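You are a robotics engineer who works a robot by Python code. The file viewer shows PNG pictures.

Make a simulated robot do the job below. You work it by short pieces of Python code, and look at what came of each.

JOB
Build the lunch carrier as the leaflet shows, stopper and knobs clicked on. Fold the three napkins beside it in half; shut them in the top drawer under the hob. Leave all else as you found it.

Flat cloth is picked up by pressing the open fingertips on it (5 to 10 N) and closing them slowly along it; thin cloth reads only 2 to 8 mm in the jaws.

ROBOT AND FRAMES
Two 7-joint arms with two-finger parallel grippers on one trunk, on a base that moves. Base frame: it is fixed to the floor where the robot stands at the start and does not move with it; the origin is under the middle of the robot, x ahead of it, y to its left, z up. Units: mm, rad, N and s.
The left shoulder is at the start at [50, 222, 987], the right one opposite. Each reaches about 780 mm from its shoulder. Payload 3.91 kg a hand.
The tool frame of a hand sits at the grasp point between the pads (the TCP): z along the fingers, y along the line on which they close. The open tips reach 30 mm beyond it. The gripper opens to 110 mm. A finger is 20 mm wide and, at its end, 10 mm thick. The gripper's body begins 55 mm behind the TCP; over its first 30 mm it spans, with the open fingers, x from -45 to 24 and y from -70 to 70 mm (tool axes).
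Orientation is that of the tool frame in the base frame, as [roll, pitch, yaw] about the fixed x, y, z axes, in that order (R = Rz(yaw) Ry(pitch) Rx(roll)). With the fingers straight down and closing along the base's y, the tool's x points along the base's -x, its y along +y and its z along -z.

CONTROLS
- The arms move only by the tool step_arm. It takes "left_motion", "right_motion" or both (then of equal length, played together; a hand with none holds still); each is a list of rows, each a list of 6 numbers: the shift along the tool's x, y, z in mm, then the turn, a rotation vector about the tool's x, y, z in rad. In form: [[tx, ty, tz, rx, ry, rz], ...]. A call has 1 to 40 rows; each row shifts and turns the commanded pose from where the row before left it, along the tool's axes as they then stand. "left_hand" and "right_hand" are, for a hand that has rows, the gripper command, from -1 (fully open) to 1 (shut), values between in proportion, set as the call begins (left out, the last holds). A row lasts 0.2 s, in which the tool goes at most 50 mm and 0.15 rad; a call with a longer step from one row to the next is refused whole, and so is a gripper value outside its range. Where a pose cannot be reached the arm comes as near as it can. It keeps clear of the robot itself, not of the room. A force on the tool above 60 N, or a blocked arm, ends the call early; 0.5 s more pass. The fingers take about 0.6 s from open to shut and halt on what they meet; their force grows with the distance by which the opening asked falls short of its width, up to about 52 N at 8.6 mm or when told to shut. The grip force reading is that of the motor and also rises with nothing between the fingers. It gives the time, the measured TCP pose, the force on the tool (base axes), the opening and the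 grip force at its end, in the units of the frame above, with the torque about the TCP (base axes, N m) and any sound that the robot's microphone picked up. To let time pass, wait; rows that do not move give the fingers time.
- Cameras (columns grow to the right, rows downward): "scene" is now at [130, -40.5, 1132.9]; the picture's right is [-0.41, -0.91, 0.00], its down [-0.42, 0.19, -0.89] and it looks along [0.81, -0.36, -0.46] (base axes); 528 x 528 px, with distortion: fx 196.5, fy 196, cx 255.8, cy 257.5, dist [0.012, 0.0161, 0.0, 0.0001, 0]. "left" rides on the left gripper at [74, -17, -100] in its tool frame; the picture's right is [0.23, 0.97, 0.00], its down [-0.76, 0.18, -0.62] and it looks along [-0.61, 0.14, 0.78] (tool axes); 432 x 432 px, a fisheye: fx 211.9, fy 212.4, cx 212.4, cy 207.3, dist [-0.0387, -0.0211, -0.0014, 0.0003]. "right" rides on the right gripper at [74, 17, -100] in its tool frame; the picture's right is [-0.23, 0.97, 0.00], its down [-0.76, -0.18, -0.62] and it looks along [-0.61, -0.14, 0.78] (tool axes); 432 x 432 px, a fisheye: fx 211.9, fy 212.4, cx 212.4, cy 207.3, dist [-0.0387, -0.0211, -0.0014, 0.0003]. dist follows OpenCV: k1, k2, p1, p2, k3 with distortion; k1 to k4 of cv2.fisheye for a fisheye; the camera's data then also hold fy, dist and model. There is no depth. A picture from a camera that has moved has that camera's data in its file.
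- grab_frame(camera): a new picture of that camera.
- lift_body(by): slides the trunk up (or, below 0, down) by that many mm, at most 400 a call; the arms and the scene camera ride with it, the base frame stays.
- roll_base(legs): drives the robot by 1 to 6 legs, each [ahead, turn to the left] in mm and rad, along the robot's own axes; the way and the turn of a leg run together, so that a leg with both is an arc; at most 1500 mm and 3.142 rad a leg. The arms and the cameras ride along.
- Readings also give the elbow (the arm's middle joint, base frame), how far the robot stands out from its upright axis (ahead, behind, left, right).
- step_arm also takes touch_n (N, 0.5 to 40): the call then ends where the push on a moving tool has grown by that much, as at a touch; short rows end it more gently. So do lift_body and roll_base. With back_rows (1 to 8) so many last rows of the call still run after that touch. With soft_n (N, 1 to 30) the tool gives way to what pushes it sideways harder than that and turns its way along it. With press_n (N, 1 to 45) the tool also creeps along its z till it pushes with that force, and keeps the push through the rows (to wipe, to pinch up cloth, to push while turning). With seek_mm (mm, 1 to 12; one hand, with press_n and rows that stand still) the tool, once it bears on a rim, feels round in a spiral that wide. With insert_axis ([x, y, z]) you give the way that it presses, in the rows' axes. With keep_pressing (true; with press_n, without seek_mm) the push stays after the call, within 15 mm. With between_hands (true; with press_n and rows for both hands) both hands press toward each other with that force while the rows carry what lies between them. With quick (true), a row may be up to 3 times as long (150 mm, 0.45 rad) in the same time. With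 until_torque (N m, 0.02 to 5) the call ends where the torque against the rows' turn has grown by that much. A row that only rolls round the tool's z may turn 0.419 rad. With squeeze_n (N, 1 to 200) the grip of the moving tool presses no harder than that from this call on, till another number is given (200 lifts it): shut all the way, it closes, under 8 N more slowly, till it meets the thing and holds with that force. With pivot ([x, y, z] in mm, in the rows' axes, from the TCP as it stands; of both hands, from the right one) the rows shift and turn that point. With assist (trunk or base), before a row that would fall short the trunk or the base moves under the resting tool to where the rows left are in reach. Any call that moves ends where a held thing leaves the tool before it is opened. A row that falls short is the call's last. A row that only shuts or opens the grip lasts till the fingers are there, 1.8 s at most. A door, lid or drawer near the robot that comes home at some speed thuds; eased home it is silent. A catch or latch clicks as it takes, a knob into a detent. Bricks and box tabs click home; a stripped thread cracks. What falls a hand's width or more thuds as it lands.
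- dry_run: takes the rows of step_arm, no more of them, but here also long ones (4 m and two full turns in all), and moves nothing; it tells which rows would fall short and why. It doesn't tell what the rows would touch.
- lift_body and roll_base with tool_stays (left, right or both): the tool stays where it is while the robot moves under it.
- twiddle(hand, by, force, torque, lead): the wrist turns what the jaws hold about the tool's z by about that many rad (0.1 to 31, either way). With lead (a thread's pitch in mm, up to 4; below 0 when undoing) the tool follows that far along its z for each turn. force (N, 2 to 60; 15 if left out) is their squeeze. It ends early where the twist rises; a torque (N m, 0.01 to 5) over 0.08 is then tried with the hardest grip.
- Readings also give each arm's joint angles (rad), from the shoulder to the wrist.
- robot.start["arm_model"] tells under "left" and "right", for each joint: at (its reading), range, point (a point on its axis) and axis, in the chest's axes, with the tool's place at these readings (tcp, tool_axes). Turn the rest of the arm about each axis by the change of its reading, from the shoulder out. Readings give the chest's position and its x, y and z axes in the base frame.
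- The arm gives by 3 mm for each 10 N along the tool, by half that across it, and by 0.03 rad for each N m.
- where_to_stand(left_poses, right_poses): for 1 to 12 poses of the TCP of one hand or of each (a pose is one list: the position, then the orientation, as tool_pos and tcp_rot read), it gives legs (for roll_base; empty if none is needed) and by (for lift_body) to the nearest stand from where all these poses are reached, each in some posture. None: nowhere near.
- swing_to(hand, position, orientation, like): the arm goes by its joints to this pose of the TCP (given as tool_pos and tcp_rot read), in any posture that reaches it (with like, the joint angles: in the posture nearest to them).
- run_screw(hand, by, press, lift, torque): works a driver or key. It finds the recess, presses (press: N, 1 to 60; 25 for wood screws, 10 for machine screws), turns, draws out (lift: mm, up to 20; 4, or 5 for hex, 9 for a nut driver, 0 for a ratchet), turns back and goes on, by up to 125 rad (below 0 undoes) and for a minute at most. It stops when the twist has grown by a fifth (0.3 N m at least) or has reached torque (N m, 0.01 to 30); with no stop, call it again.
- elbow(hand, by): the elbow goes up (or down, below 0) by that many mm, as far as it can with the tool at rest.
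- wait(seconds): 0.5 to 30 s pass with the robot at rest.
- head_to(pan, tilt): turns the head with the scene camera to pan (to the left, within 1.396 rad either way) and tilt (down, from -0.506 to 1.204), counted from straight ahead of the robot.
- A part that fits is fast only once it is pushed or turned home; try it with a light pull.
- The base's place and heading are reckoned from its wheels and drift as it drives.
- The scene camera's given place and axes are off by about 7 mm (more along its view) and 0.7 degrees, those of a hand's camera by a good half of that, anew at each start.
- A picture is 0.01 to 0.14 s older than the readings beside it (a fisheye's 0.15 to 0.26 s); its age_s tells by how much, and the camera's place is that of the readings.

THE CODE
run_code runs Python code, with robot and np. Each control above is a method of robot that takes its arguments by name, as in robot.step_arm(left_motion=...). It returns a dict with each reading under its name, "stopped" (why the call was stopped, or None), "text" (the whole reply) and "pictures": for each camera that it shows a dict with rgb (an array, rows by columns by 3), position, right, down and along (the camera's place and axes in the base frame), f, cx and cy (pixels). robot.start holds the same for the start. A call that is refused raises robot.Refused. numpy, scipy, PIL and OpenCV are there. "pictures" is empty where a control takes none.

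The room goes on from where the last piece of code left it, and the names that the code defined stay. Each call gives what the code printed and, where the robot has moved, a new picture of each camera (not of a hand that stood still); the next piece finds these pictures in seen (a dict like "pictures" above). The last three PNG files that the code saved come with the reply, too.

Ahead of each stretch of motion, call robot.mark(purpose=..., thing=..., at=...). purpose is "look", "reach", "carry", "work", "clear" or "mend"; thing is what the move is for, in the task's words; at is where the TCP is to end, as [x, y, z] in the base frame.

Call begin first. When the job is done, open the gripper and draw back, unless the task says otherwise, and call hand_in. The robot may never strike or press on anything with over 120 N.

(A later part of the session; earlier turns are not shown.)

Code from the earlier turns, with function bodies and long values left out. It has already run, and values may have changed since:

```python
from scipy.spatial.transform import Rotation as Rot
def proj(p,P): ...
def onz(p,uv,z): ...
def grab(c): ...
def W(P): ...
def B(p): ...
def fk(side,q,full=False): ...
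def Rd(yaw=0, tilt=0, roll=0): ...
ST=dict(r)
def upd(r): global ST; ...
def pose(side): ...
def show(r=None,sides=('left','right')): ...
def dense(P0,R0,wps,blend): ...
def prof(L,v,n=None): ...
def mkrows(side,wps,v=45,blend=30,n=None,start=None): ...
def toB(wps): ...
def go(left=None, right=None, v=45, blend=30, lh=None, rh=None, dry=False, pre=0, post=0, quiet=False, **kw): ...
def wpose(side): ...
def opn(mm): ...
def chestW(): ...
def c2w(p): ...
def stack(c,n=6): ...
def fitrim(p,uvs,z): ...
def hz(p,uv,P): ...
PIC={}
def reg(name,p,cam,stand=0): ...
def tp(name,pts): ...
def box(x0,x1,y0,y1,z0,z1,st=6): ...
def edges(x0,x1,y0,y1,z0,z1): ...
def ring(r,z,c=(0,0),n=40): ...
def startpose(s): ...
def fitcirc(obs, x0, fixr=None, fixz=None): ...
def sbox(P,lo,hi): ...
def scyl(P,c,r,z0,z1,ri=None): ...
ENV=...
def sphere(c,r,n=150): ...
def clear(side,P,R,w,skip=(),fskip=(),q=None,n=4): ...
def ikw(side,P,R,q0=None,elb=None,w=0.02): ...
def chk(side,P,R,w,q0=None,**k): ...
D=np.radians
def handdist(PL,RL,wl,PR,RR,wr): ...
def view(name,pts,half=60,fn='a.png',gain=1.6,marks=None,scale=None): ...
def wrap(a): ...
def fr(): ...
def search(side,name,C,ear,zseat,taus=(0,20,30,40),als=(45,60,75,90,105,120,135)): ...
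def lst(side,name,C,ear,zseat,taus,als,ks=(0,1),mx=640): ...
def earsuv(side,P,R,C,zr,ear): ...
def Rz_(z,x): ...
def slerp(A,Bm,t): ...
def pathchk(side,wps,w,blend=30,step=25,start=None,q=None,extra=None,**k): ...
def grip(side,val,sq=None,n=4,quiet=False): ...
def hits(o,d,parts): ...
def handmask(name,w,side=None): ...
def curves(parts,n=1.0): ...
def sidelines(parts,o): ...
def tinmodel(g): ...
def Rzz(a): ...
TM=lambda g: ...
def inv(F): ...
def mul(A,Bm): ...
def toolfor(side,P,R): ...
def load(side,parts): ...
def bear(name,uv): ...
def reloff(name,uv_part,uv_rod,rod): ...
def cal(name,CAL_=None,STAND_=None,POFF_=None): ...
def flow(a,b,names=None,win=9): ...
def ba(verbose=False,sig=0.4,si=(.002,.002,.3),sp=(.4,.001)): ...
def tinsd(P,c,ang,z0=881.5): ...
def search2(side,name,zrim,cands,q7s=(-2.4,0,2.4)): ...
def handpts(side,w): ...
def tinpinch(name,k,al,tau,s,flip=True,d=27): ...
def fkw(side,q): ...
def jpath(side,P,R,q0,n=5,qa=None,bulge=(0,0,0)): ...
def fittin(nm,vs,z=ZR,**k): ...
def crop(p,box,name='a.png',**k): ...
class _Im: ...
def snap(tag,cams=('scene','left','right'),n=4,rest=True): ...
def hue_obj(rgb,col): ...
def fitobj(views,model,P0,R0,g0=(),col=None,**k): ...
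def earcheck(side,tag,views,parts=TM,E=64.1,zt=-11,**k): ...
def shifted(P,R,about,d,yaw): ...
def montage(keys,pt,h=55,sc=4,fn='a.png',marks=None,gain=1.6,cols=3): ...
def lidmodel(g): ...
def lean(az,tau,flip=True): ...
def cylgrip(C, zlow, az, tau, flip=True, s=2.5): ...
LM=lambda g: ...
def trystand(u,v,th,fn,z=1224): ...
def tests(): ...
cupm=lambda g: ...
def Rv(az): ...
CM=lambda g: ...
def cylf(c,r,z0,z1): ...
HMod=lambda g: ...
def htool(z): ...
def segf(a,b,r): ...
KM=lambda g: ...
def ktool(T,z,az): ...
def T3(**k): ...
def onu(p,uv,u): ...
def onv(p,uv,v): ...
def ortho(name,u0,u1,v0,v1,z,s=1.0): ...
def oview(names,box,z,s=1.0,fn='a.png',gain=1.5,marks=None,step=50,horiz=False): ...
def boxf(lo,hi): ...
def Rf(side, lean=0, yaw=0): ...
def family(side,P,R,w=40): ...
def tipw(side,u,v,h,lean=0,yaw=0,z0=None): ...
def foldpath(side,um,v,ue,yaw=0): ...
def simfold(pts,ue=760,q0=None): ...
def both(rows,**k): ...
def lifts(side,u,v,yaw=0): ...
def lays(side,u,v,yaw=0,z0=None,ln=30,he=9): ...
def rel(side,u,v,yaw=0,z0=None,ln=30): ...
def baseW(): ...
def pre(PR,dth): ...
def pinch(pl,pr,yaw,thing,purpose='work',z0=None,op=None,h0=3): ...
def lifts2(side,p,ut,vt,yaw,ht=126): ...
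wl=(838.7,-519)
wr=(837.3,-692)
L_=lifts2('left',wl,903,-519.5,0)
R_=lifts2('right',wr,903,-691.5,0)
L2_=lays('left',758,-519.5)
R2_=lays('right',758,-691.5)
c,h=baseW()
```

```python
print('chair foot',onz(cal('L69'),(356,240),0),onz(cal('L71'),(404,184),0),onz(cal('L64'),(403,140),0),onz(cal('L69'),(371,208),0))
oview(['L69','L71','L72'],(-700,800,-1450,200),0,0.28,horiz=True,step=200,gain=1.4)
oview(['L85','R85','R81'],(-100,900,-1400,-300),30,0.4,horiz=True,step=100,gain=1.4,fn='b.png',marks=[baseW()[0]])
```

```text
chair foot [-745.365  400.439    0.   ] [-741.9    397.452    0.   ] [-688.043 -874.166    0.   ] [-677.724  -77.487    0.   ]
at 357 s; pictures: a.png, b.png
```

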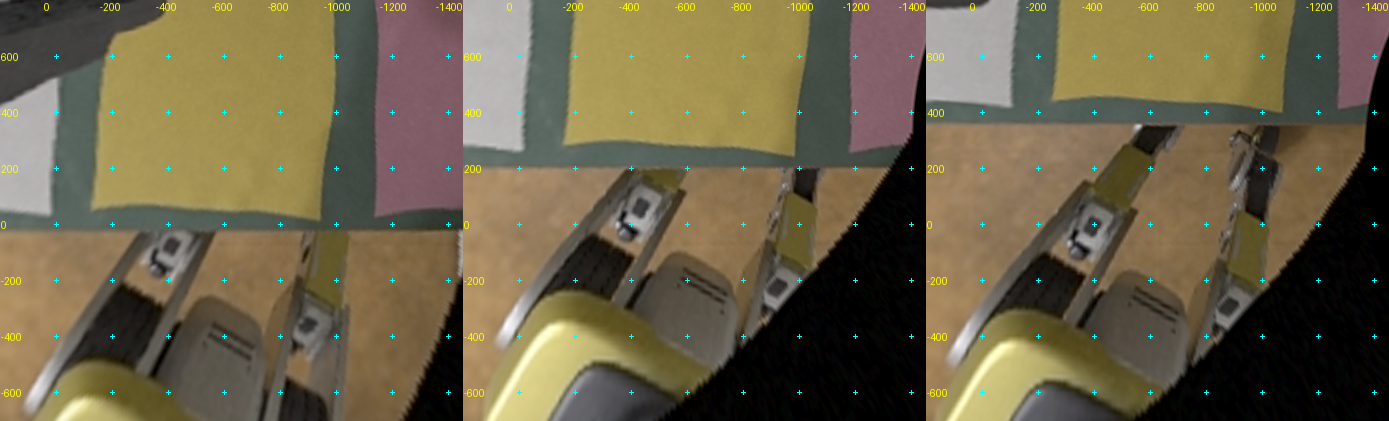

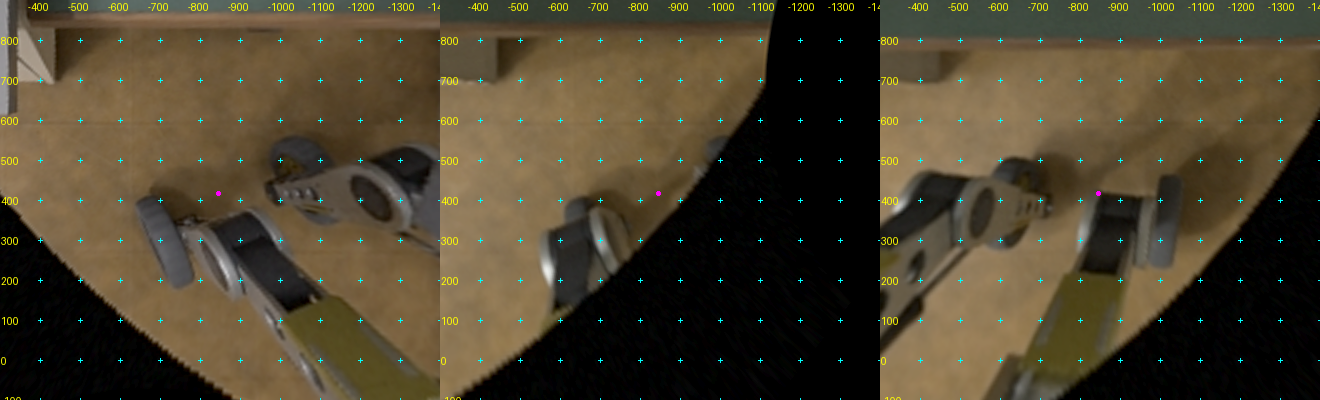

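```python
c0=np.array([487.6,-883.7,0]);h0_=-.528
def rb(X): return (Rzz(-h0_)@(X-c0)).round()
for nm,k in dict(hipcorner=dict(L69=(368,204),L71=(388,147),L64=(370,230)),plate=dict(L69=(383,207),L71=(398,138),L64=(383,226)),thighmotor=dict(L69=(341,174),L71=(353,121),L64=(349,194)),vent=dict(L69=(377,157),L71=(373,90),L64=(379,188)),thighend=dict(L69=(363,221),L71=(390,164),L64=(366,239))).items():
    X,e=T3(**k);print(nm,rb(X),e)
ENV['drawerfront']=boxf((688,-409,742),(712,340,865))
ENV['counter']=boxf((654,-426,866),(1258,900,900))
ENV['cab']=boxf((690,-426,0),(1258,900,866))
ENV['pot']=cylf((900,90),190,900,1060)
def Rh(yaw,pitch,side='left',up=True):
    # fingers along azimuth yaw, pitched down; closing in the vertical plane; camera to the left (up=True) or right
    z=np.array([np.cos(D(yaw))*np.cos(D(pitch)),np.sin(D(yaw))*np.cos(D(pitch)),-np.sin(D(pitch))]);x=np.array([-np.sin(D(yaw)),np.cos(D(yaw)),0])
    return Rz_(z,x if up else -x)
def simopen(yaw,pitch,vg=-75,side='left',up=True,pull=400,q0=None):
    R=Rh(yaw,pitch,up=up);P=np.array([654,vg,812.])-16*R[:,2]
    q=np.array([1.2,.6,-1.4,1.3,1.0,-.8,0.]) if q0 is None else q0
    q,ep,er,e=ikw(side,P,R,q);print(side,'grasp',ep,er,q.round(2),e,clear(side,P,R,30,q=q,n=3))
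    pathchk(side,[(P-[pull,0,0],R)],12,start=(P,R),q=q,step=40,skip=('drawerfront',))
for st in ((380,-630,1.57,1224),(380,-630,1.3,1224),(380,-630,1.3,1124),(380,-650,1.45,1124)):
    print('==',st)
    for yaw,pitch in ((0,35),(25,30)):
        trystand(*st[:3],lambda:simopen(yaw,pitch),z=st[3])
```

```text
hipcorner [ 16. 118. 919.] [1.6, 1.5, 0.3]
plate [ -5.  80. 937.] [3.2, 2.2, 1.8]
thighmotor [-27. 122. 703.] [1.0, 0.8, 0.9]
vent [ 84.   7. 878.] [0.5, 0.5, 0.1]
thighend [-64. 164. 892.] [0.7, 0.4, 0.4]
== (380, -630, 1.57, 1224)
left grasp 71.0 0.096 [ 1.03 -0.38 -1.58  0.27 -0.81  0.65  0.03] [ 287. -350. 1085.] [(8.2, 'fing', 'drawerfront'), (10.2, 'fing', 'cab'), (14.2, 'fing', 'counter')]
left len 401 ikerr 71.0 qend [ 1.04  0.19 -1.5   0.14 -0.6   1.32 -0.47] limit margin [1.92 0.02 0.99 0.02 2.04 0.68 2.53] elb [ 121. -324. 1075.] 
    [((15.4, 0.0), ('fing', 'cab')), ((21.4, 0.0), ('body', 'counter')), ((23.2, 0.0), ('fing', 'counter')), ((69.5, 0.0), ('body', 'cab'))]
left grasp 41.2 0.025 [ 0.94 -0.38 -1.58  0.37 -0.83  0.24  0.24] [ 287. -362. 1066.] [(7.5, 'fing', 'drawerfront'), (9.5, 'fing', 'cab'), (14.1, 'fing', 'counter')]
left len 401 ikerr 41.2 qend [ 0.89  0.61 -1.45  1.   -0.51  0.59 -0.18] limit margin [1.99 0.02 0.91 0.13 2.02 1.42 2.75] elb [   3. -380. 1066.] 
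    [((13.5, 0.0), ('fing', 'cab')), ((15.5, 0.0), ('body', 'counter')), ((22.9, 0.0), ('fing', 'counter')), ((60.3, 0.0), ('body', 'cab'))]
== (380, -630, 1.3, 1224)
left grasp 24.5 0.036 [ 1.09 -0.24 -2.25  0.14  0.14  0.71 -0.16] [ 329. -307. 1081.] [(8.2, 'fing', 'drawerfront'), (10.2, 'fing', 'cab'), (14.2, 'fing', 'counter')]
left len 401 ikerr 37.1 qend [ 0.96  0.42 -1.97  0.05  0.05  1.44 -0.58] limit margin [1.88 0.16 0.32 0.02 2.69 0.57 2.42] elb [ 137. -279. 1057.] 
    [((15.4, 0.0), ('fing', 'cab')), ((21.4, 0.0), ('body', 'counter')), ((23.2, 0.0), ('fing', 'counter')), ((69.5, 0.0), ('body', 'cab'))]
left grasp 0.0 0.0 [ 1.05 -0.12 -1.92  0.52  0.43  0.11 -0.53] [ 298. -294. 1073.] [(7.5, 'fing', 'drawerfront'), (9.5, 'fing', 'cab'), (14.1, 'fing', 'counter')]
left len 401 ikerr 0 qend [ 0.94  1.01 -1.74  1.29  0.24  0.45 -0.71] limit margin [1.91 0.28 0.64 0.49 2.43 1.56 2.29] elb [ -17. -324. 1118.] 
    [((13.5, 0.0), ('fing', 'cab')), ((15.5, 0.0), ('body', 'counter')), ((22.9, 0.0), ('fing', 'counter')), ((60.3, 0.0), ('body', 'cab'))]
== (380, -630, 1.3, 1124)
left grasp 0.0 0.0 [ 1.39 -0.12 -2.3   0.53  0.18  0.62 -0.02] [ 304. -259. 1058.] [(8.2, 'fing', 'drawerfront'), (10.2, 'fing', 'cab'), (14.2, 'fing', 'counter')]
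left len 401 ikerr 0 qend [ 1.59  0.95 -2.35  1.26  0.04  0.86 -0.46] limit margin [1.38 0.28 0.22 0.5  2.68 1.15 2.54] elb [   3. -282. 1114.] 
    [((15.4, 0.0), ('fing', 'cab')), ((21.4, 0.0), ('body', 'counter')), ((23.2, 0.0), ('fing', 'counter')), ((69.5, 0.0), ('body', 'cab'))]
left grasp 0.0 0.0 [ 1.3   0.09 -1.9   1.03  0.57 -0.15 -0.56] [ 249. -245. 1038.] [(7.5, 'fing', 'drawerfront'), (9.5, 'fing', 'cab'), (14.1, 'fing', 'counter')]
left len 401 ikerr 0 qend [ 1.47  1.17 -2.16  1.61  0.28  0.35 -0.58] limit margin [1.5  0.49 0.4  0.86 2.29 1.65 2.36] elb [ -44. -326. 1099.] 
    [((13.5, 0.0), ('fing', 'cab')), ((15.5, 0.0), ('body', 'counter')), ((22.9, 0.0), ('fing', 'counter')), ((60.3, 0.0), ('body', 'cab'))]
== (380, -650, 1.45, 1124)
left grasp 29.2 0.047 [ 1.26 -0.38 -2.27  0.14  0.03  0.8   0.05] [ 320. -336. 1030.] [(8.2, 'fing', 'drawerfront'), (10.2, 'fing', 'cab'), (14.2, 'fing', 'counter')]
left len 401 ikerr 37.1 qend [ 1.2   0.29 -1.99  0.05 -0.1   1.53 -0.39] limit margin [1.7  0.02 0.31 0.02 2.76 0.48 2.61] elb [ 132. -299. 1012.] 
    [((15.4, 0.0), ('fing', 'cab')), ((21.4, 0.0), ('body', 'counter')), ((23.2, 0.0), ('fing', 'counter')), ((69.5, 0.0), ('body', 'cab'))]
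left grasp 0.1 0.0 [ 1.03 -0.24 -1.2   0.56  1.45 -0.4  -2.23] [ 284. -338.  984.] [(7.5, 'fing', 'drawerfront'), (9.5, 'fing', 'cab'), (14.1, 'fing', 'counter')]
left len 401 ikerr 0 qend [ 0.66  0.83 -0.86  1.38  1.94 -0.72 -2.71] limit margin [1.82 0.16 1.33 0.52 0.92 1.29 0.29] elb [ -26. -409.  965.] 
    [((13.5, 0.0), ('fing', 'cab')), ((15.5, 0.0), ('body', 'counter')), ((22.9, 0.0), ('fing', 'counter')), ((60.3, 0.0), ('body', 'cab'))]
at 357 s; pictures: none, as the robot has not moved
```

```python
ENV['hob']=boxf((700,-345,900),(1200,300,945))
ENV['pothandle']=boxf((780,-190,970),(1000,-80,1040))
def standafter(legs):
    c,h=baseW();out=[(c.copy(),h)]
    for a,t in legs:
        for i in range(12):
            h2=h+t/24;c=c+a/12*np.array([np.cos(h2),np.sin(h2),0]);h=h+t/12;out.append((c.copy(),h))
    return out
def premap(PR,legs):
    S=standafter(legs);(c0,h0),(c1,h1)=S[0],S[-1];Rz=Rzz(h0-h1);return c0+Rz@(PR[0]-c1),Rz@PR[1]
def sweep(legs,poses=None,w=20,qs=None,skip=()):
    S=standafter(legs);c0,h0=S[0];res={}
    for s in ('left','right'):
        P,R=poses[s] if poses else wpose(s);q=np.array(ST[s+'_joint angles']) if qs is None else qs[s]
        H={k:P+v@R.T for k,v in handpts(s,w).items()}
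        pts=fk(s,q,True)[2];e=c2w(pts[3]);wr=c2w(pts[5]);H['fore']=np.vstack([sphere(e+(wr-e)*t,45,60) for t in np.linspace(0,1,12)]);H['elbow']=sphere(e,66)
        for i,(c,h) in enumerate(S):
            for k,X in H.items():
                Y=c+(X-c0)@Rzz(h-h0).T
                for n,f in ENV.items():
                    if n in skip: continue
                    d=round(float(f(Y).min()),0)
                    if d<res.get((s,k,n),(1e9,))[0]: res[(s,k,n)]=(d,i)
    print('end',S[-1][0].round(),round(S[-1][1],3),'corner',min(np.hypot(c[0]-690,c[1]+425) for c,h in S).round(),sorted([(v,k) for k,v in res.items()])[:6])
    return S[-1]
legs=[[0,0.97],[212,0]]
pl_=premap((np.array([500,-160,985.]),Rh(25,48)),legs);pr_=premap((np.array([790,-370,1030.]),Rzz(1.0)@Rf('right',8)),legs)
print(pl_[0],pr_[0])
qs={s:pathchk(s,[p],30,step=20) for s,p in (('left',pl_),('right',pr_))}
cD,hD=sweep(legs,dict(left=pl_,right=pr_),qs=qs)
for yaw,pitch in ((10,32),(20,30)): trystand(cD[0],cD[1],hD,lambda:simopen(yaw,pitch,q0=qs['left']))
t=go(left=[pl_],right=[pr_],dry=True)
```

```text
[ 835.251 -609.685  985.   ] [ 825.962 -967.615 1030.   ]
left len 205 ikerr 0 qend [ 1.44  0.75 -1.75  1.92  1.1  -0.66 -1.14] limit margin [1.53 1.15 0.79 0.28 1.76 0.91 1.86] elb [ 516. -358. 1191.] 
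    [((39.3, 0.0), ('fing', 'table')), ((86.0, 0.0), ('fing', 'counter')), ((99.5, 0.59), ('body', 'table')), ((100.0, 0.0), ('fing', 'cab')), ((110.0, 0.0), ('body', 'counter'))]
right len 308 ikerr 0 qend [ 1.5   1.32 -1.52  2.38  1.41 -1.55 -0.13] limit margin [1.47 0.46 0.85 0.1  1.46 0.21 2.28] elb [  750. -1253.  1219.] 
    [((38.8, 0.0), ('fing', 'table')), ((73.9, 0.39), ('elbow', 'carrier')), ((87.1, 0.26), ('elbow', 'leaflet')), ((90.6, 0.32), ('elbow', 'lid')), ((93.7, 0.39), ('elbow', 'orange'))]
end [ 459. -639.    0.] 1.371 corner 315.0 [((-5.0, 24), ('right', 'elbow', 'shelf')), ((6.0, 24), ('right', 'elbow', 'leaflet')), ((16.0, 24), ('right', 'fore', 'leaflet')), ((17.0, 24), ('right', 'fore', 'shelf')), ((32.0, 7), ('right', 'elbow', 'carrier')), ((50.0, 6), ('left', 'fing', 'counter'))]
left grasp 4.6 0.011 [ 0.82 -0.07 -0.75  0.51  1.58 -0.72 -2.98] [ 331. -332. 1032.] [(7.5, 'fing', 'drawerfront'), (9.5, 'fing', 'cab'), (14.8, 'fing', 'counter')]
left len 401 ikerr 38.7 qend [ 0.35  0.63 -0.16  1.14  1.57 -1.28 -2.98] limit margin [1.5  0.33 1.82 0.48 1.21 0.73 0.02] elb [ 103. -412. 1002.] 
    [((14.2, 0.0), ('fing', 'cab')), ((21.1, 0.0), ('body', 'counter')), ((23.8, 0.0), ('fing', 'counter')), ((66.3, 0.0), ('body', 'hob')), ((104.0, 0.1), ('fing', 'hob'))]
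left grasp 0.0 0.0 [ 1.18  0.   -2.22  0.69  0.83  0.3  -0.75] [ 320. -284. 1099.] [(7.4, 'fing', 'drawerfront'), (9.4, 'fing', 'cab'), (14.7, 'fing', 'counter')]
left len 401 ikerr 0 qend [ 1.25  0.83 -2.38  0.95  0.61  0.89 -0.84] limit margin [1.69 0.4  0.19 0.66 2.04 1.12 2.06] elb [  83. -313. 1143.] 
    [((13.7, 0.0), ('fing', 'cab')), ((18.5, 0.0), ('body', 'counter')), ((23.6, 0.0), ('fing', 'counter')), ((63.9, 0.0), ('body', 'hob')), ((101.5, 0.1), ('body', 'cab'))]
dry 9 every row is in reach
at 357 s; pictures: scene
```

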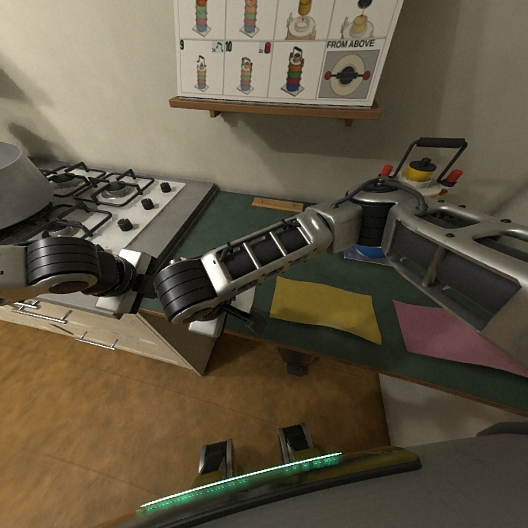

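```python
legs=[[0,1.3],[240,-.4]]
pl_=premap((np.array([480,-150,985.]),Rh(28,48)),legs);pr_=premap((np.array([690,-250,1030.]),Rzz(1.2)@Rf('right',8)),legs)
print(pl_[0],pr_[0])
qs={s:pathchk(s,[p],30,step=20) for s,p in (('left',pl_),('right',pr_))}
cD,hD=sweep(legs,dict(left=pl_,right=pr_),qs=qs)
for yaw,pitch in ((20,30),(25,28)): trystand(cD[0],cD[1],hD,lambda:simopen(yaw,pitch,q0=qs['left']))
t=go(left=[pl_],right=[pr_],dry=True)
```

```text
[ 805.327 -597.749  985.   ] [ 857.532 -824.409 1030.   ]
left len 172 ikerr 0 qend [ 1.41  0.84 -1.74  2.07  0.89 -0.74 -0.89] limit margin [1.53 1.24 0.79 0.28 1.9  0.91 2.11] elb [ 490. -346. 1188.] 
    [((39.3, 0.0), ('fing', 'table')), ((86.0, 0.0), ('fing', 'counter')), ((99.6, 0.7), ('body', 'table')), ((100.0, 0.0), ('fing', 'cab')), ((110.0, 0.0), ('body', 'counter'))]
right len 210 ikerr 0 qend [ 1.49  0.78 -1.5   2.03  1.39 -1.58 -0.22] limit margin [1.47 0.46 0.85 0.41 1.47 0.21 2.28] elb [  836. -1121.  1209.] 
    [((38.8, 0.0), ('fing', 'table')), ((73.9, 0.57), ('elbow', 'carrier')), ((86.6, 0.29), ('elbow', 'leaflet')), ((94.6, 0.48), ('elbow', 'lid')), ((96.4, 0.57), ('fore', 'carrier'))]
end [ 434. -609.    0.] 1.301 corner 315.0 [((44.0, 5), ('right', 'elbow', 'leaflet')), ((47.0, 2), ('right', 'elbow', 'carrier')), ((53.0, 24), ('right', 'fing', 'hob')), ((54.0, 4), ('left', 'fing', 'counter')), ((59.0, 5), ('right', 'fore', 'leaflet')), ((60.0, 5), ('right', 'elbow', 'shelf'))]
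left grasp 0.0 0.0 [ 1.07  0.16 -1.87  0.93  0.75  0.07 -0.99] [ 273. -245. 1076.] [(7.4, 'fing', 'drawerfront'), (9.4, 'fing', 'cab'), (14.7, 'fing', 'counter')]
left len 401 ikerr 0 qend [ 1.16  1.05 -2.16  1.24  0.49  0.7  -0.9 ] limit margin [1.8  0.56 0.4  0.89 2.11 1.31 1.94] elb [  31. -295. 1149.] 
    [((13.7, 0.0), ('fing', 'cab')), ((18.5, 0.0), ('body', 'counter')), ((23.6, 0.0), ('fing', 'counter')), ((63.9, 0.0), ('body', 'hob')), ((101.5, 0.1), ('body', 'cab'))]
left grasp 0.0 0.0 [ 0.89  0.19 -1.53  0.98  0.59 -0.06 -1.11] [ 260. -269. 1039.] [(7.9, 'fing', 'drawerfront'), (9.9, 'fing', 'cab'), (15.1, 'fing', 'counter')]
left len 401 ikerr 0 qend [ 0.97  1.11 -1.89  1.29  0.43  0.61 -0.9 ] limit margin [2.   0.59 0.68 0.94 2.27 1.4  1.89] elb [  16. -317. 1134.] 
    [((13.8, 0.0), ('fing', 'cab')), ((18.1, 0.0), ('body', 'counter')), ((23.9, 0.0), ('fing', 'counter')), ((62.0, 0.0), ('body', 'cab')), ((131.3, 0.2), ('fing', 'hob'))]
dry 6 every row is in reach
at 357 s; pictures: scene
```

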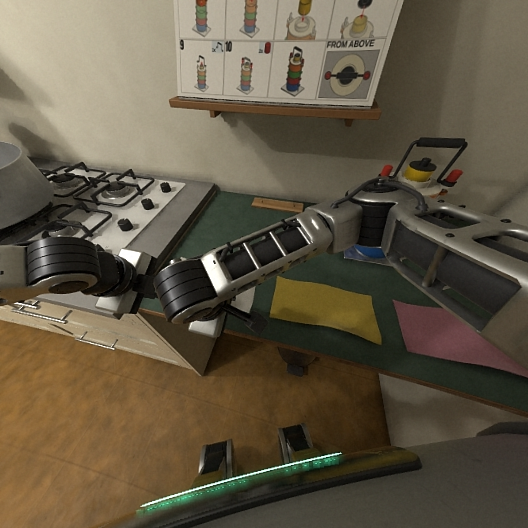

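```python
robot.mark(purpose='reach',thing='top drawer handle',at=list(B([641,-80,820])))
go(left=[pl_],right=[pr_],v=45,lh=opn(40))
cD,hD=sweep(legs,w=40)
```

```text
t 358.9 stopped: None | base [43.0, -942.9, -0.011] chest [46.3, -941.8, 1224.1] out [490.0, 290.0, 490.0, 480.0]
  left W [ 805.6 -597.7  985.4] z [ 0.61  -0.268 -0.745] y [ 0.684 -0.297  0.667] F [ 1.6  1.9 -1.2] T [-0.12  0.01 -0.3 ] w 40.0 g 0.0 elb [ 492. -347. 1191.] q [1.431, 0.834, -1.756, 2.066, 0.902, -0.737, -0.885]
  right W [ 857.9 -825.  1031.2] z [ 0.136  0.044 -0.99 ] y [-0.945 -0.294 -0.143] F [ 2.6 -0.7 -0.8] T [0.06 0.4  0.  ] w 20.0 g 0.0 elb [  836. -1122.  1216.] q [1.534, 0.785, -1.545, 2.037, 1.408, -1.55, -0.218]
  >> left joints allow a turn about the tool's z of: [3.142, -5.061]
  >> right joints allow a turn about the tool's z of: [3.316, -2.793]
end [ 434. -609.    0.] 1.301 corner 316.0 [((43.0, 5), ('right', 'elbow', 'leaflet')), ((48.0, 4), ('left', 'fing', 'counter')), ((50.0, 3), ('right', 'elbow', 'carrier')), ((53.0, 24), ('right', 'fing', 'hob')), ((59.0, 5), ('right', 'elbow', 'shelf')), ((61.0, 0), ('left', 'fing', 'table'))]
at 359 s; pictures: scene, right, left
```

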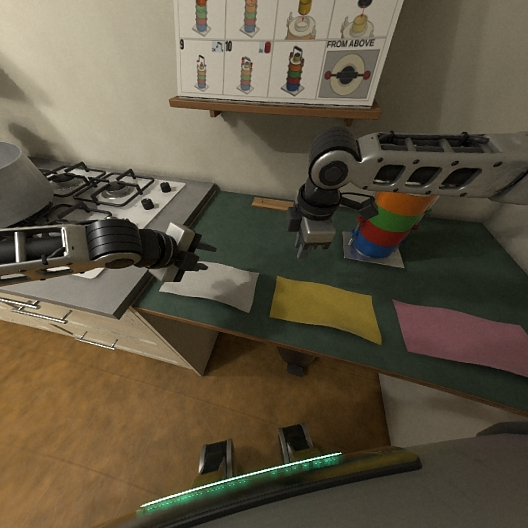

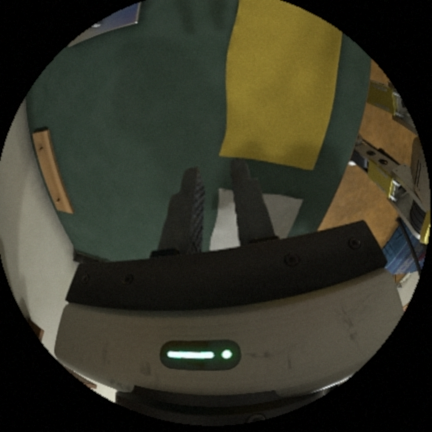

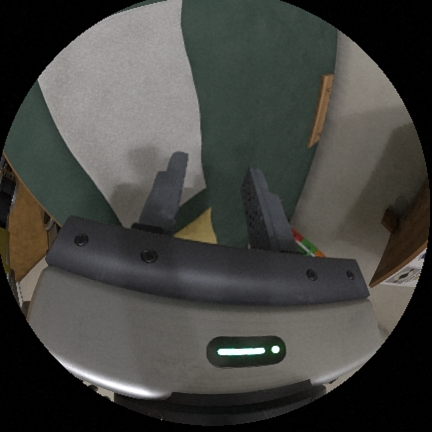

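```python
snap('86',rest=False)
r=upd(robot.roll_base(legs=legs));show(r);print(baseW())
snap('87')
HB=np.array([[654,-133,812],[654,64,812],[656,-424,899.5]])
view('S87',HB,40,'a.png',marks=HB)
view('L87',HB[:2],60,'b.png',marks=HB)
```

```text
t 364.2 stopped: None | base [151.6, -733.1, 0.901] chest [152.5, -733.6, 1224.0] out [490.0, 290.0, 490.0, 480.0]
  left W [ 476.7 -155.4  984.9] z [ 0.585  0.316 -0.747] y [0.656 0.357 0.665] F [ 0.1  2.2 -0.2] T [-0.14 -0.04 -0.09] w 40.0 g 0.1 elb [  85. -248. 1190.] q [1.429, 0.834, -1.756, 2.068, 0.899, -0.738, -0.881]
  right W [ 687.9 -253.2 1030.4] z [ 0.05   0.132 -0.99 ] y [-0.35  -0.926 -0.141] F [ 1.   0.4 -0.9] T [0.05 0.01 0.  ] w 20.0 g 0.1 elb [ 908. -453. 1216.] q [1.532, 0.784, -1.545, 2.035, 1.407, -1.552, -0.218]
(array([ 432.479, -611.048,    0.   ]), 1.313)
at 365 s; pictures: scene, right, left, a.png, b.png
```

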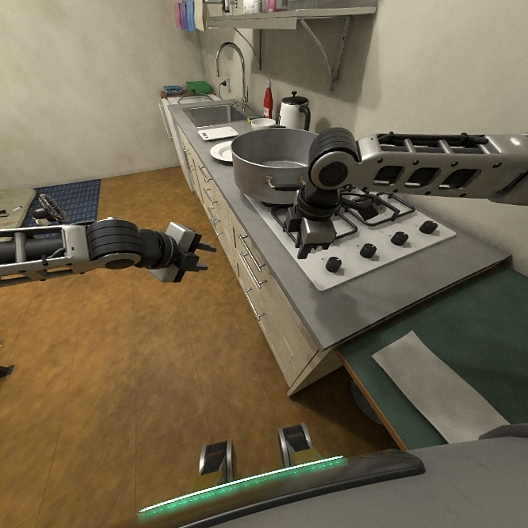

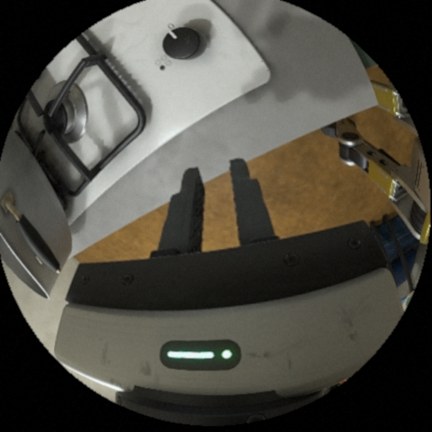

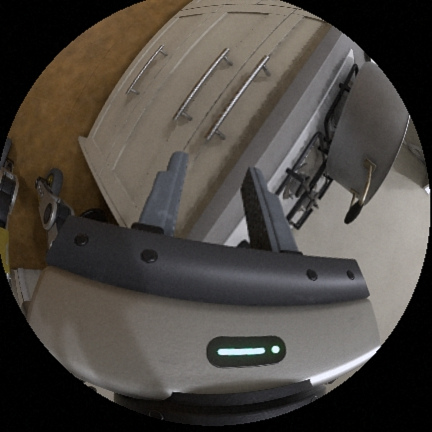

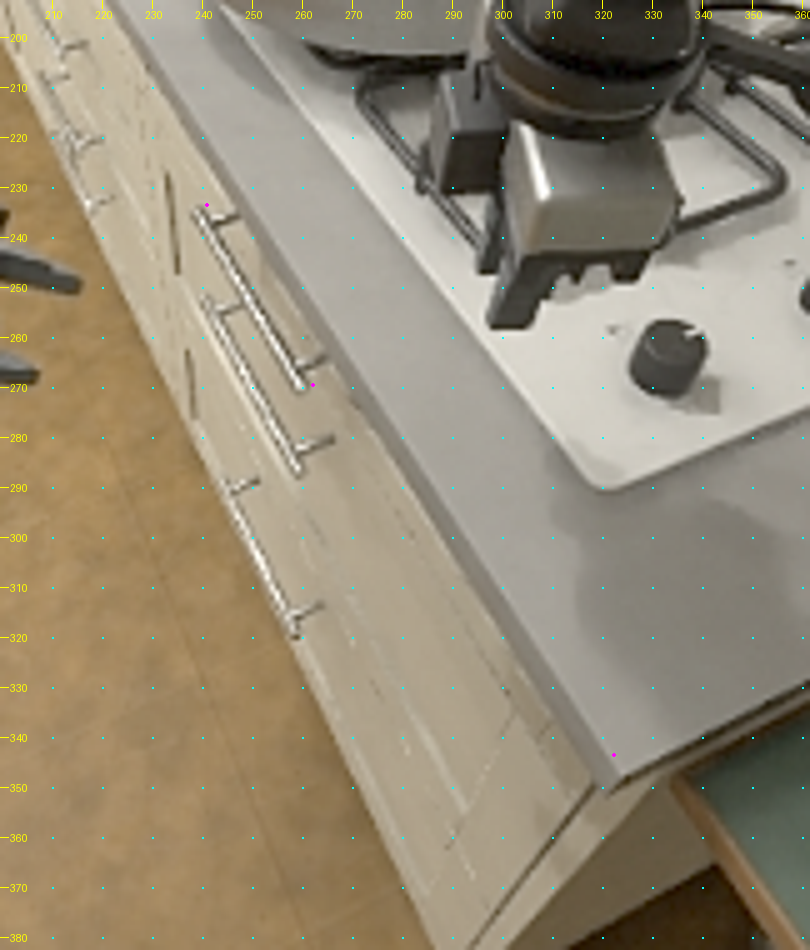

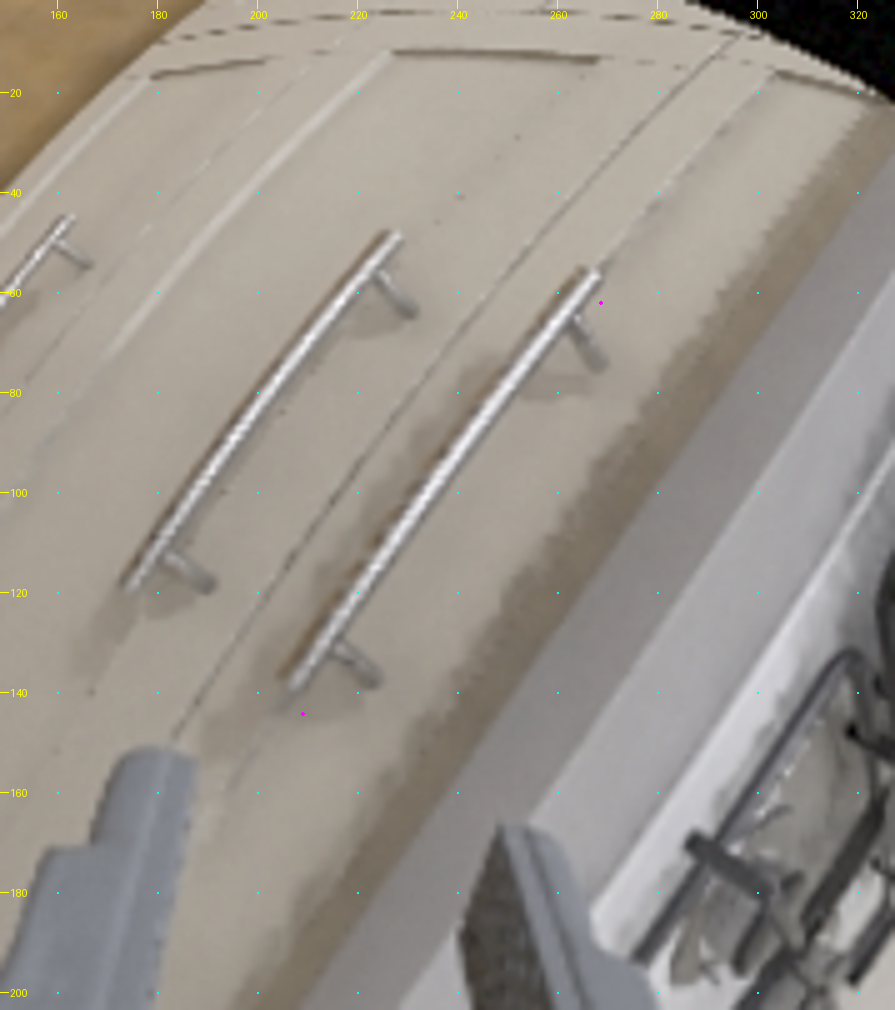

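```python
a,e=T3(S87=(259.7,270.3),L87=(207,139));print('right end',a,e)
b,e=T3(S87=(239.3,234.7),L87=(266.8,55.8));print('left end',b,e)
print(T3(S87=(264.8,263.8),L87=(223.5,137.8)),T3(S87=(247.5,235.5),L87=(268.5,74.3)))
print('counter',onz(cal('S87'),np.array([(324,348.5),(270,266),(240,221)]),899.5).round(1))
oview(['S87','R87'],(560,1100,-800,100),899.5,0.7,horiz=True,gain=1.2)
```

```text
right end [ 647.612 -127.787  806.078] [0.2, 0.4]
left end [650.59   76.019 799.603] [0.5, 1.0]
(array([ 675.06 , -110.74 ,  811.076]), [0.8, 1.5]) (array([674.612,  46.243, 811.12 ]), [0.5, 1.0])
counter [[ 653.  -433.6  899.5]
 [ 649.6 -190.6  899.5]
 [ 644.6   33.6  899.5]]
at 365 s; pictures: a.png
```

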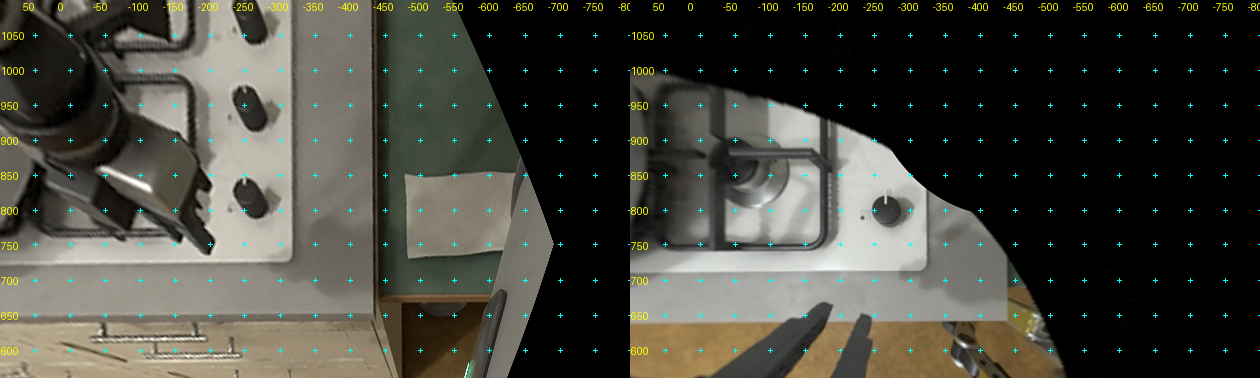

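```python
ENV['counter']=boxf((644,-436,870),(1258,900,910))
ENV['drawerfront']=boxf((676,-409,742),(700,340,865));ENV['cab']=boxf((680,-426,0),(1258,900,866))
RD_=Rh(20,28);HG=np.array([647.5,-68,807.])
PDg=HG-17*RD_[:,2]
wp=[(PDg-85*RD_[:,2]+[0,0,10],RD_),(PDg-40*RD_[:,2],RD_)]
q=pathchk('left',wp,40,step=10,blend=20)
chk('left',PDg,RD_,36,q)
go(left=wp,v=40,blend=20,lh=opn(38))
snap('88')
HB=np.array([[647.5,-130,807],[647.5,-68,807],[647.5,70,807]])
crop(PIC['L88'],(100,0,400,260),'b.png',gain=1.4,marks=proj(cal('L88'),HB))
```

```text
left len 211 ikerr 0 qend [ 1.02  0.33 -1.74  1.13  0.55  0.03 -0.93] limit margin [1.54 0.73 0.81 0.45 1.96 1.27 2.05] elb [ 219. -250. 1071.] 
    [((20.1, 0.95), ('fing', 'counter')), ((34.2, 1.0), ('fing', 'drawerfront')), ((38.2, 1.0), ('fing', 'cab')), ((52.0, 1.0), ('body', 'counter')), ((101.3, 0.71), ('fing', 'hob'))]
left [633. -73. 815.] ik 0.0 0.0 [ 1.04  0.15 -1.85  0.85  0.57  0.15 -0.84] elb [ 273. -254. 1069.] [(1.9, 'fing', 'drawerfront'), (5.9, 'fing', 'cab'), (18.2, 'body', 'counter'), (18.9, 'fing', 'counter')]
t 366.5 stopped: None | base [151.9, -732.6, 0.901] chest [152.5, -733.3, 1224.1] out [580.0, 290.0, 370.0, 480.0]
  left W [600.5 -85.6 833.4] z [ 0.829  0.299 -0.473] y [0.444 0.162 0.881] F [-0.7  0.6  1.3] T [-0.2   0.02 -0.08] w 36.8 g 0.0 elb [ 220. -249. 1072.] q [1.028, 0.328, -1.751, 1.126, 0.541, 0.033, -0.909]
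  >> left joints allow a turn about the tool's z of: [3.84, -4.712]
at 367 s; pictures: scene, left, b.png
```

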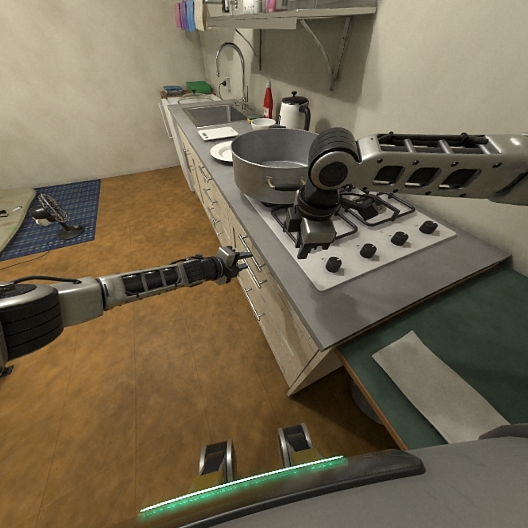

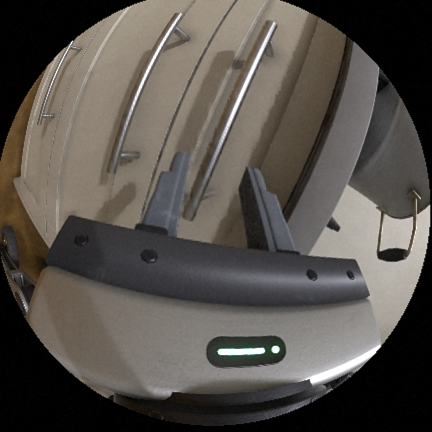

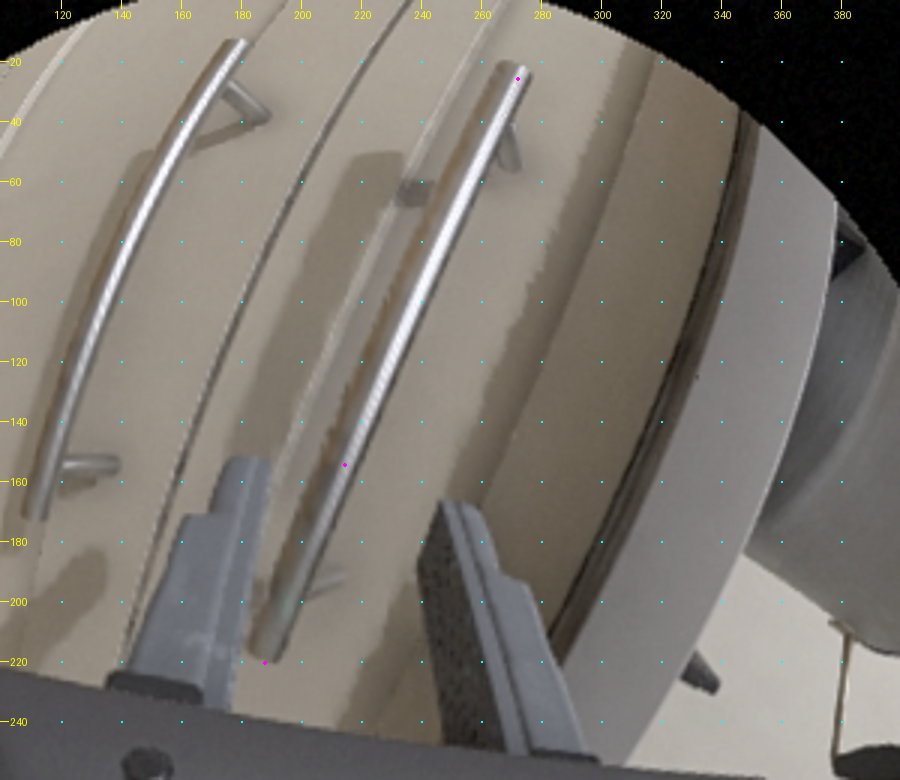

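```python
a,e=T3(S87=(259.7,270.3),L87=(207,139),L88=(187.5,218.5));print('right end',a,e)
b,e=T3(S87=(239.3,234.7),L87=(266.8,55.8),L88=(271,21.5));print('left end',b,e)
print(T3(L87=(207,139),L88=(187.5,218.5)),T3(L87=(266.8,55.8),L88=(271,21.5)))
print('posts',T3(S87=(264.8,263.8),L87=(223.5,137.8),L88=(214,191.5)),T3(S87=(247.5,235.5),L87=(268.5,74.3),L88=(270,55)))
print('h2',T3(L87=(174.2,119),L88=(111,171.5),S87=(259.3,287)),T3(L87=(227.3,48),L88=(178.5,13),S87=(240.7,252.3)))
```

```text
right end [ 647.359 -128.033  806.228] [0.2, 0.5, 0.5]
left end [648.91   75.036 802.319] [0.8, 0.4, 2.2]
(array([ 647.072, -127.757,  806.609]), [0.4, 0.7]) (array([646.052,  74.258, 804.965]), [0.2, 0.4])
posts (array([ 677.751, -107.712,  808.844]), [1.3, 1.3, 3.9]) (array([675.706,  47.383, 809.185]), [0.4, 1.3, 1.0])
h2 (array([ 647.466, -127.204,  700.653]), [0.3, 0.0, 0.2]) (array([649.796,  76.455, 694.601]), [0.4, 1.3, 0.5])
at 367 s; pictures: none, as the robot has not moved
```

```python
HG=np.array([646.8,-68,806.3]);PDg=HG-18*RD_[:,2]
chk('left',PDg,RD_,28)
r=go(left=[(PDg,RD_)],v=14,lh=opn(28),touch_n=8)
if r['stopped'] is None: grip('left',1,sq=50,n=1)
snap('89')
crop(PIC['L89'],(100,0,400,260),'b.png',gain=1.4)
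```

```text
left [632. -73. 815.] ik 0.0 0.0 [ 1.04  0.15 -1.84  0.86  0.56  0.14 -0.84] elb [ 271. -254. 1068.] [(5.2, 'fing', 'drawerfront'), (9.2, 'fing', 'cab'), (19.8, 'body', 'counter'), (23.8, 'fing', 'counter')]
t 369.0 stopped: None | base [151.9, -732.6, 0.901] chest [152.6, -733.3, 1224.0] out [600.0, 290.0, 320.0, 480.0]
  left W [631.9 -72.7 815. ] z [ 0.833  0.302 -0.464] y [0.435 0.16  0.886] F [0.1 0.4 2.3] T [-0.14  0.18  0.02] w 27.8 g 0.1 elb [ 272. -255. 1067.] q [1.033, 0.15, -1.836, 0.848, 0.557, 0.154, -0.841]
  >> left joints allow a turn about the tool's z of: [3.316, -4.189]
t 369.5 stopped: None | base [151.9, -732.6, 0.901] chest [152.5, -733.2, 1224.0] out [600.0, 290.0, 320.0, 480.0]
  left W [631.2 -72.9 813.5] z [ 0.834  0.301 -0.462] y [0.441 0.139 0.887] F [-2.2  0.2  2.5] T [ 0.57  0.35 -0.52] w 14.2 g 52.1 elb [ 272. -255. 1066.] q [1.03, 0.15, -1.834, 0.845, 0.548, 0.161, -0.855]
  >> left joints allow a turn about the tool's z of: [3.316, -4.189]
at 370 s; pictures: scene, left, b.png
```

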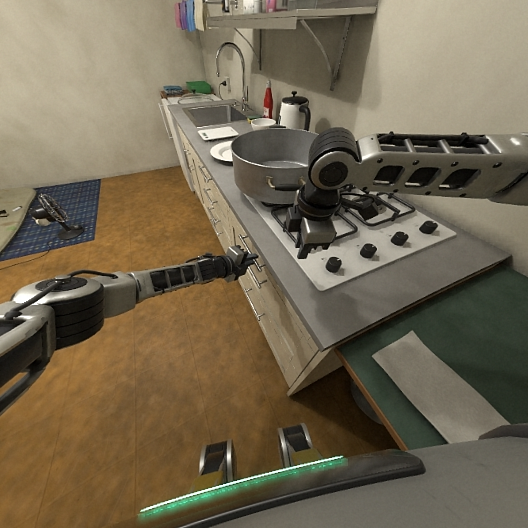

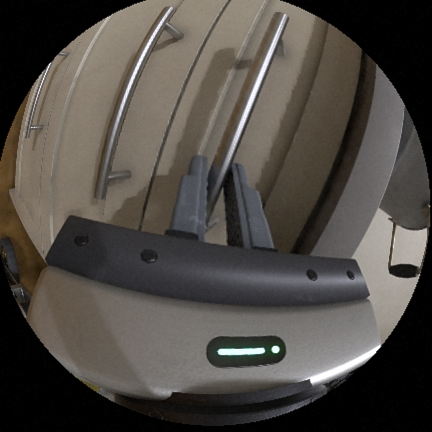

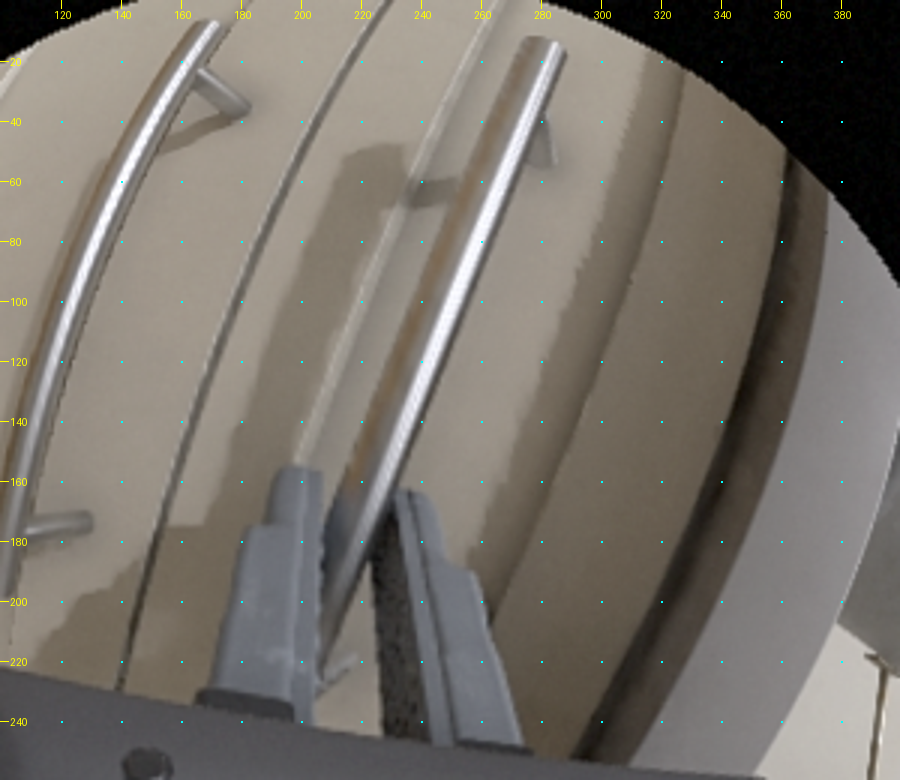

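```python
P,R=wpose('left');z_=RD_[:,2];bar=np.array([-.005,1,0]);y_=np.cross(z_,bar);y_/=np.linalg.norm(y_);RD2=np.c_[np.cross(y_,z_),y_,z_]
print(RD2.round(3),np.degrees(Rot.from_matrix(R.T@RD2).as_rotvec()))
dr=np.array([-1,-.005,0])
wp=[(P+30*dr,RD2),(P+260*dr,RD2)]
pathchk('left',wp,12,step=20,skip=('drawerfront',),blend=5)
robot.mark(purpose='work',thing='top drawer (open)',at=list(B(P+380*dr)))
go(left=wp,v=22,blend=5)
snap('90')
crop(PIC['S90'],(80,140,360,420),'a.png',gain=1.2)
```

```text
[[-0.264  0.492  0.83 ]
 [ 0.953  0.002  0.302]
 [ 0.146  0.871 -0.469]] [0.626 0.141 7.96 ]
left len 278 ikerr 0 qend [ 1.01  0.85 -1.85  1.28  0.4   0.41 -1.02] limit margin [1.94 0.55 0.71 0.81 2.32 1.6  1.97] elb [  74. -281. 1106.] 
    [((13.5, 0.0), ('fing', 'cab')), ((21.2, 0.0), ('body', 'counter')), ((33.5, 0.0), ('fing', 'counter')), ((64.9, 0.0), ('body', 'cab')), ((180.1, 0.5), ('fing', 'hob'))]
t 373.2 stopped: None | base [151.9, -732.6, 0.901] chest [153.1, -732.3, 1223.3] out [530.0, 290.0, 500.0, 480.0]
  left W [372.3 -75.3 814. ] z [ 0.826  0.307 -0.472] y [0.493 0.013 0.87 ] F [3.  9.9 0.9] T [ 0.13  0.4  -0.78] w 11.6 g 52.2 elb [  71. -283. 1106.] q [1.004, 0.853, -1.845, 1.304, 0.396, 0.389, -1.016]
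  >> left joints allow a turn about the tool's z of: [2.967, -4.363]
at 374 s; pictures: scene, left, a.png
```

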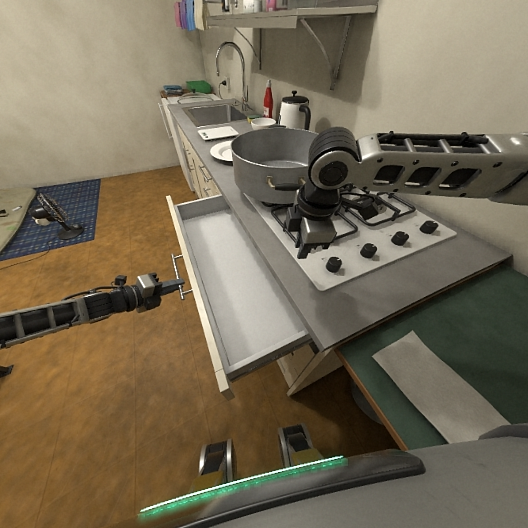

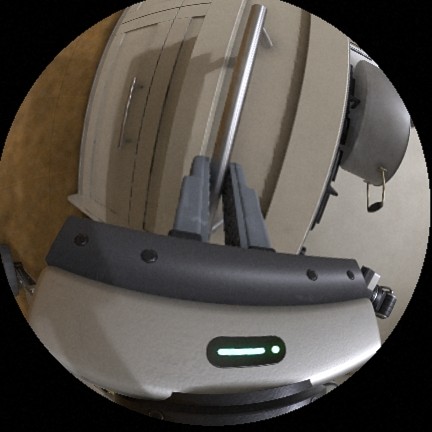

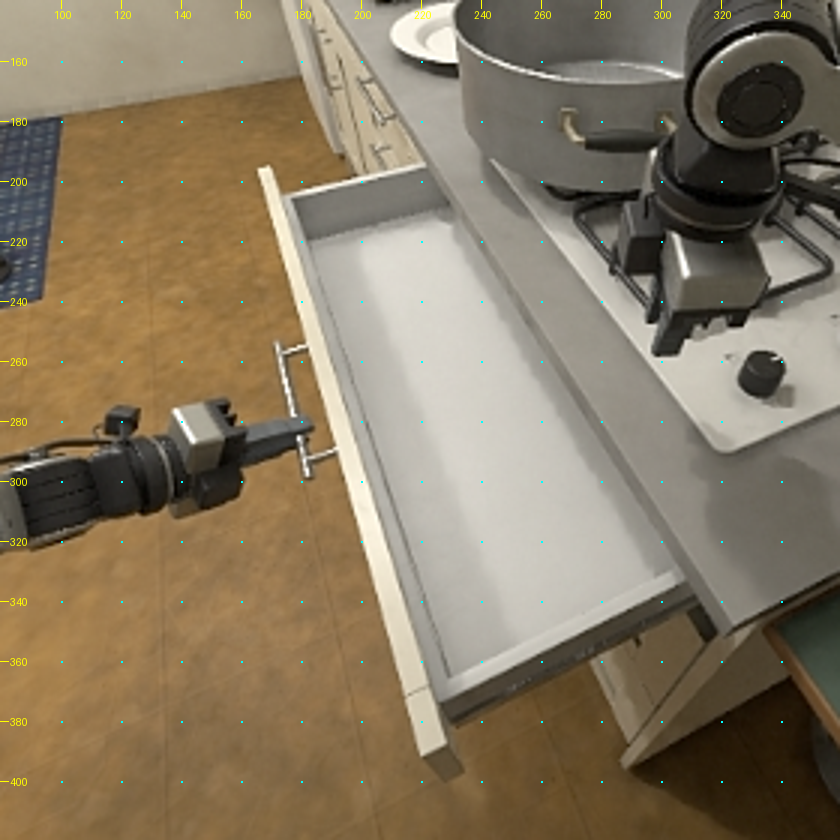

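```python
P,R=wpose('left')
wp=[(P+[-15,2.5,0],None),(P+[-170,3.3,0],None)]
pathchk('left',wp,12,step=20,skip=('drawerfront',),blend=5)
go(left=wp,v=10,blend=5,touch_n=15)
snap('91')
crop(PIC['S91'],(80,140,360,420),'a.png',gain=1.2)
```

```text
left len 173 ikerr 0 qend [ 0.99  1.05 -1.94  1.06  0.32  0.84 -0.96] limit margin [1.95 1.26 0.63 1.02 2.47 1.17 1.99] elb [  25. -312. 1127.] 
    [((243.2, 0.0), ('fing', 'counter')), ((272.3, 0.0), ('fing', 'cab')), ((277.6, 0.0), ('body', 'counter')), ((305.1, 0.0), ('fing', 'hob'))]
t 381.1 stopped: None | base [151.9, -732.6, 0.901] chest [152.8, -732.7, 1224.8] out [480.0, 290.0, 550.0, 480.0]
  left W [205.1 -76.5 813.9] z [ 0.832  0.301 -0.466] y [0.486 0.011 0.874] F [ 4.2  2.6 -0.5] T [ 0.74 -0.02 -0.11] w 11.6 g 51.8 elb [  24. -315. 1127.] q [0.969, 1.054, -1.916, 1.066, 0.314, 0.84, -0.96]
  >> left joints allow a turn about the tool's z of: [2.269, -4.189]
at 382 s; pictures: scene, left, a.png
```

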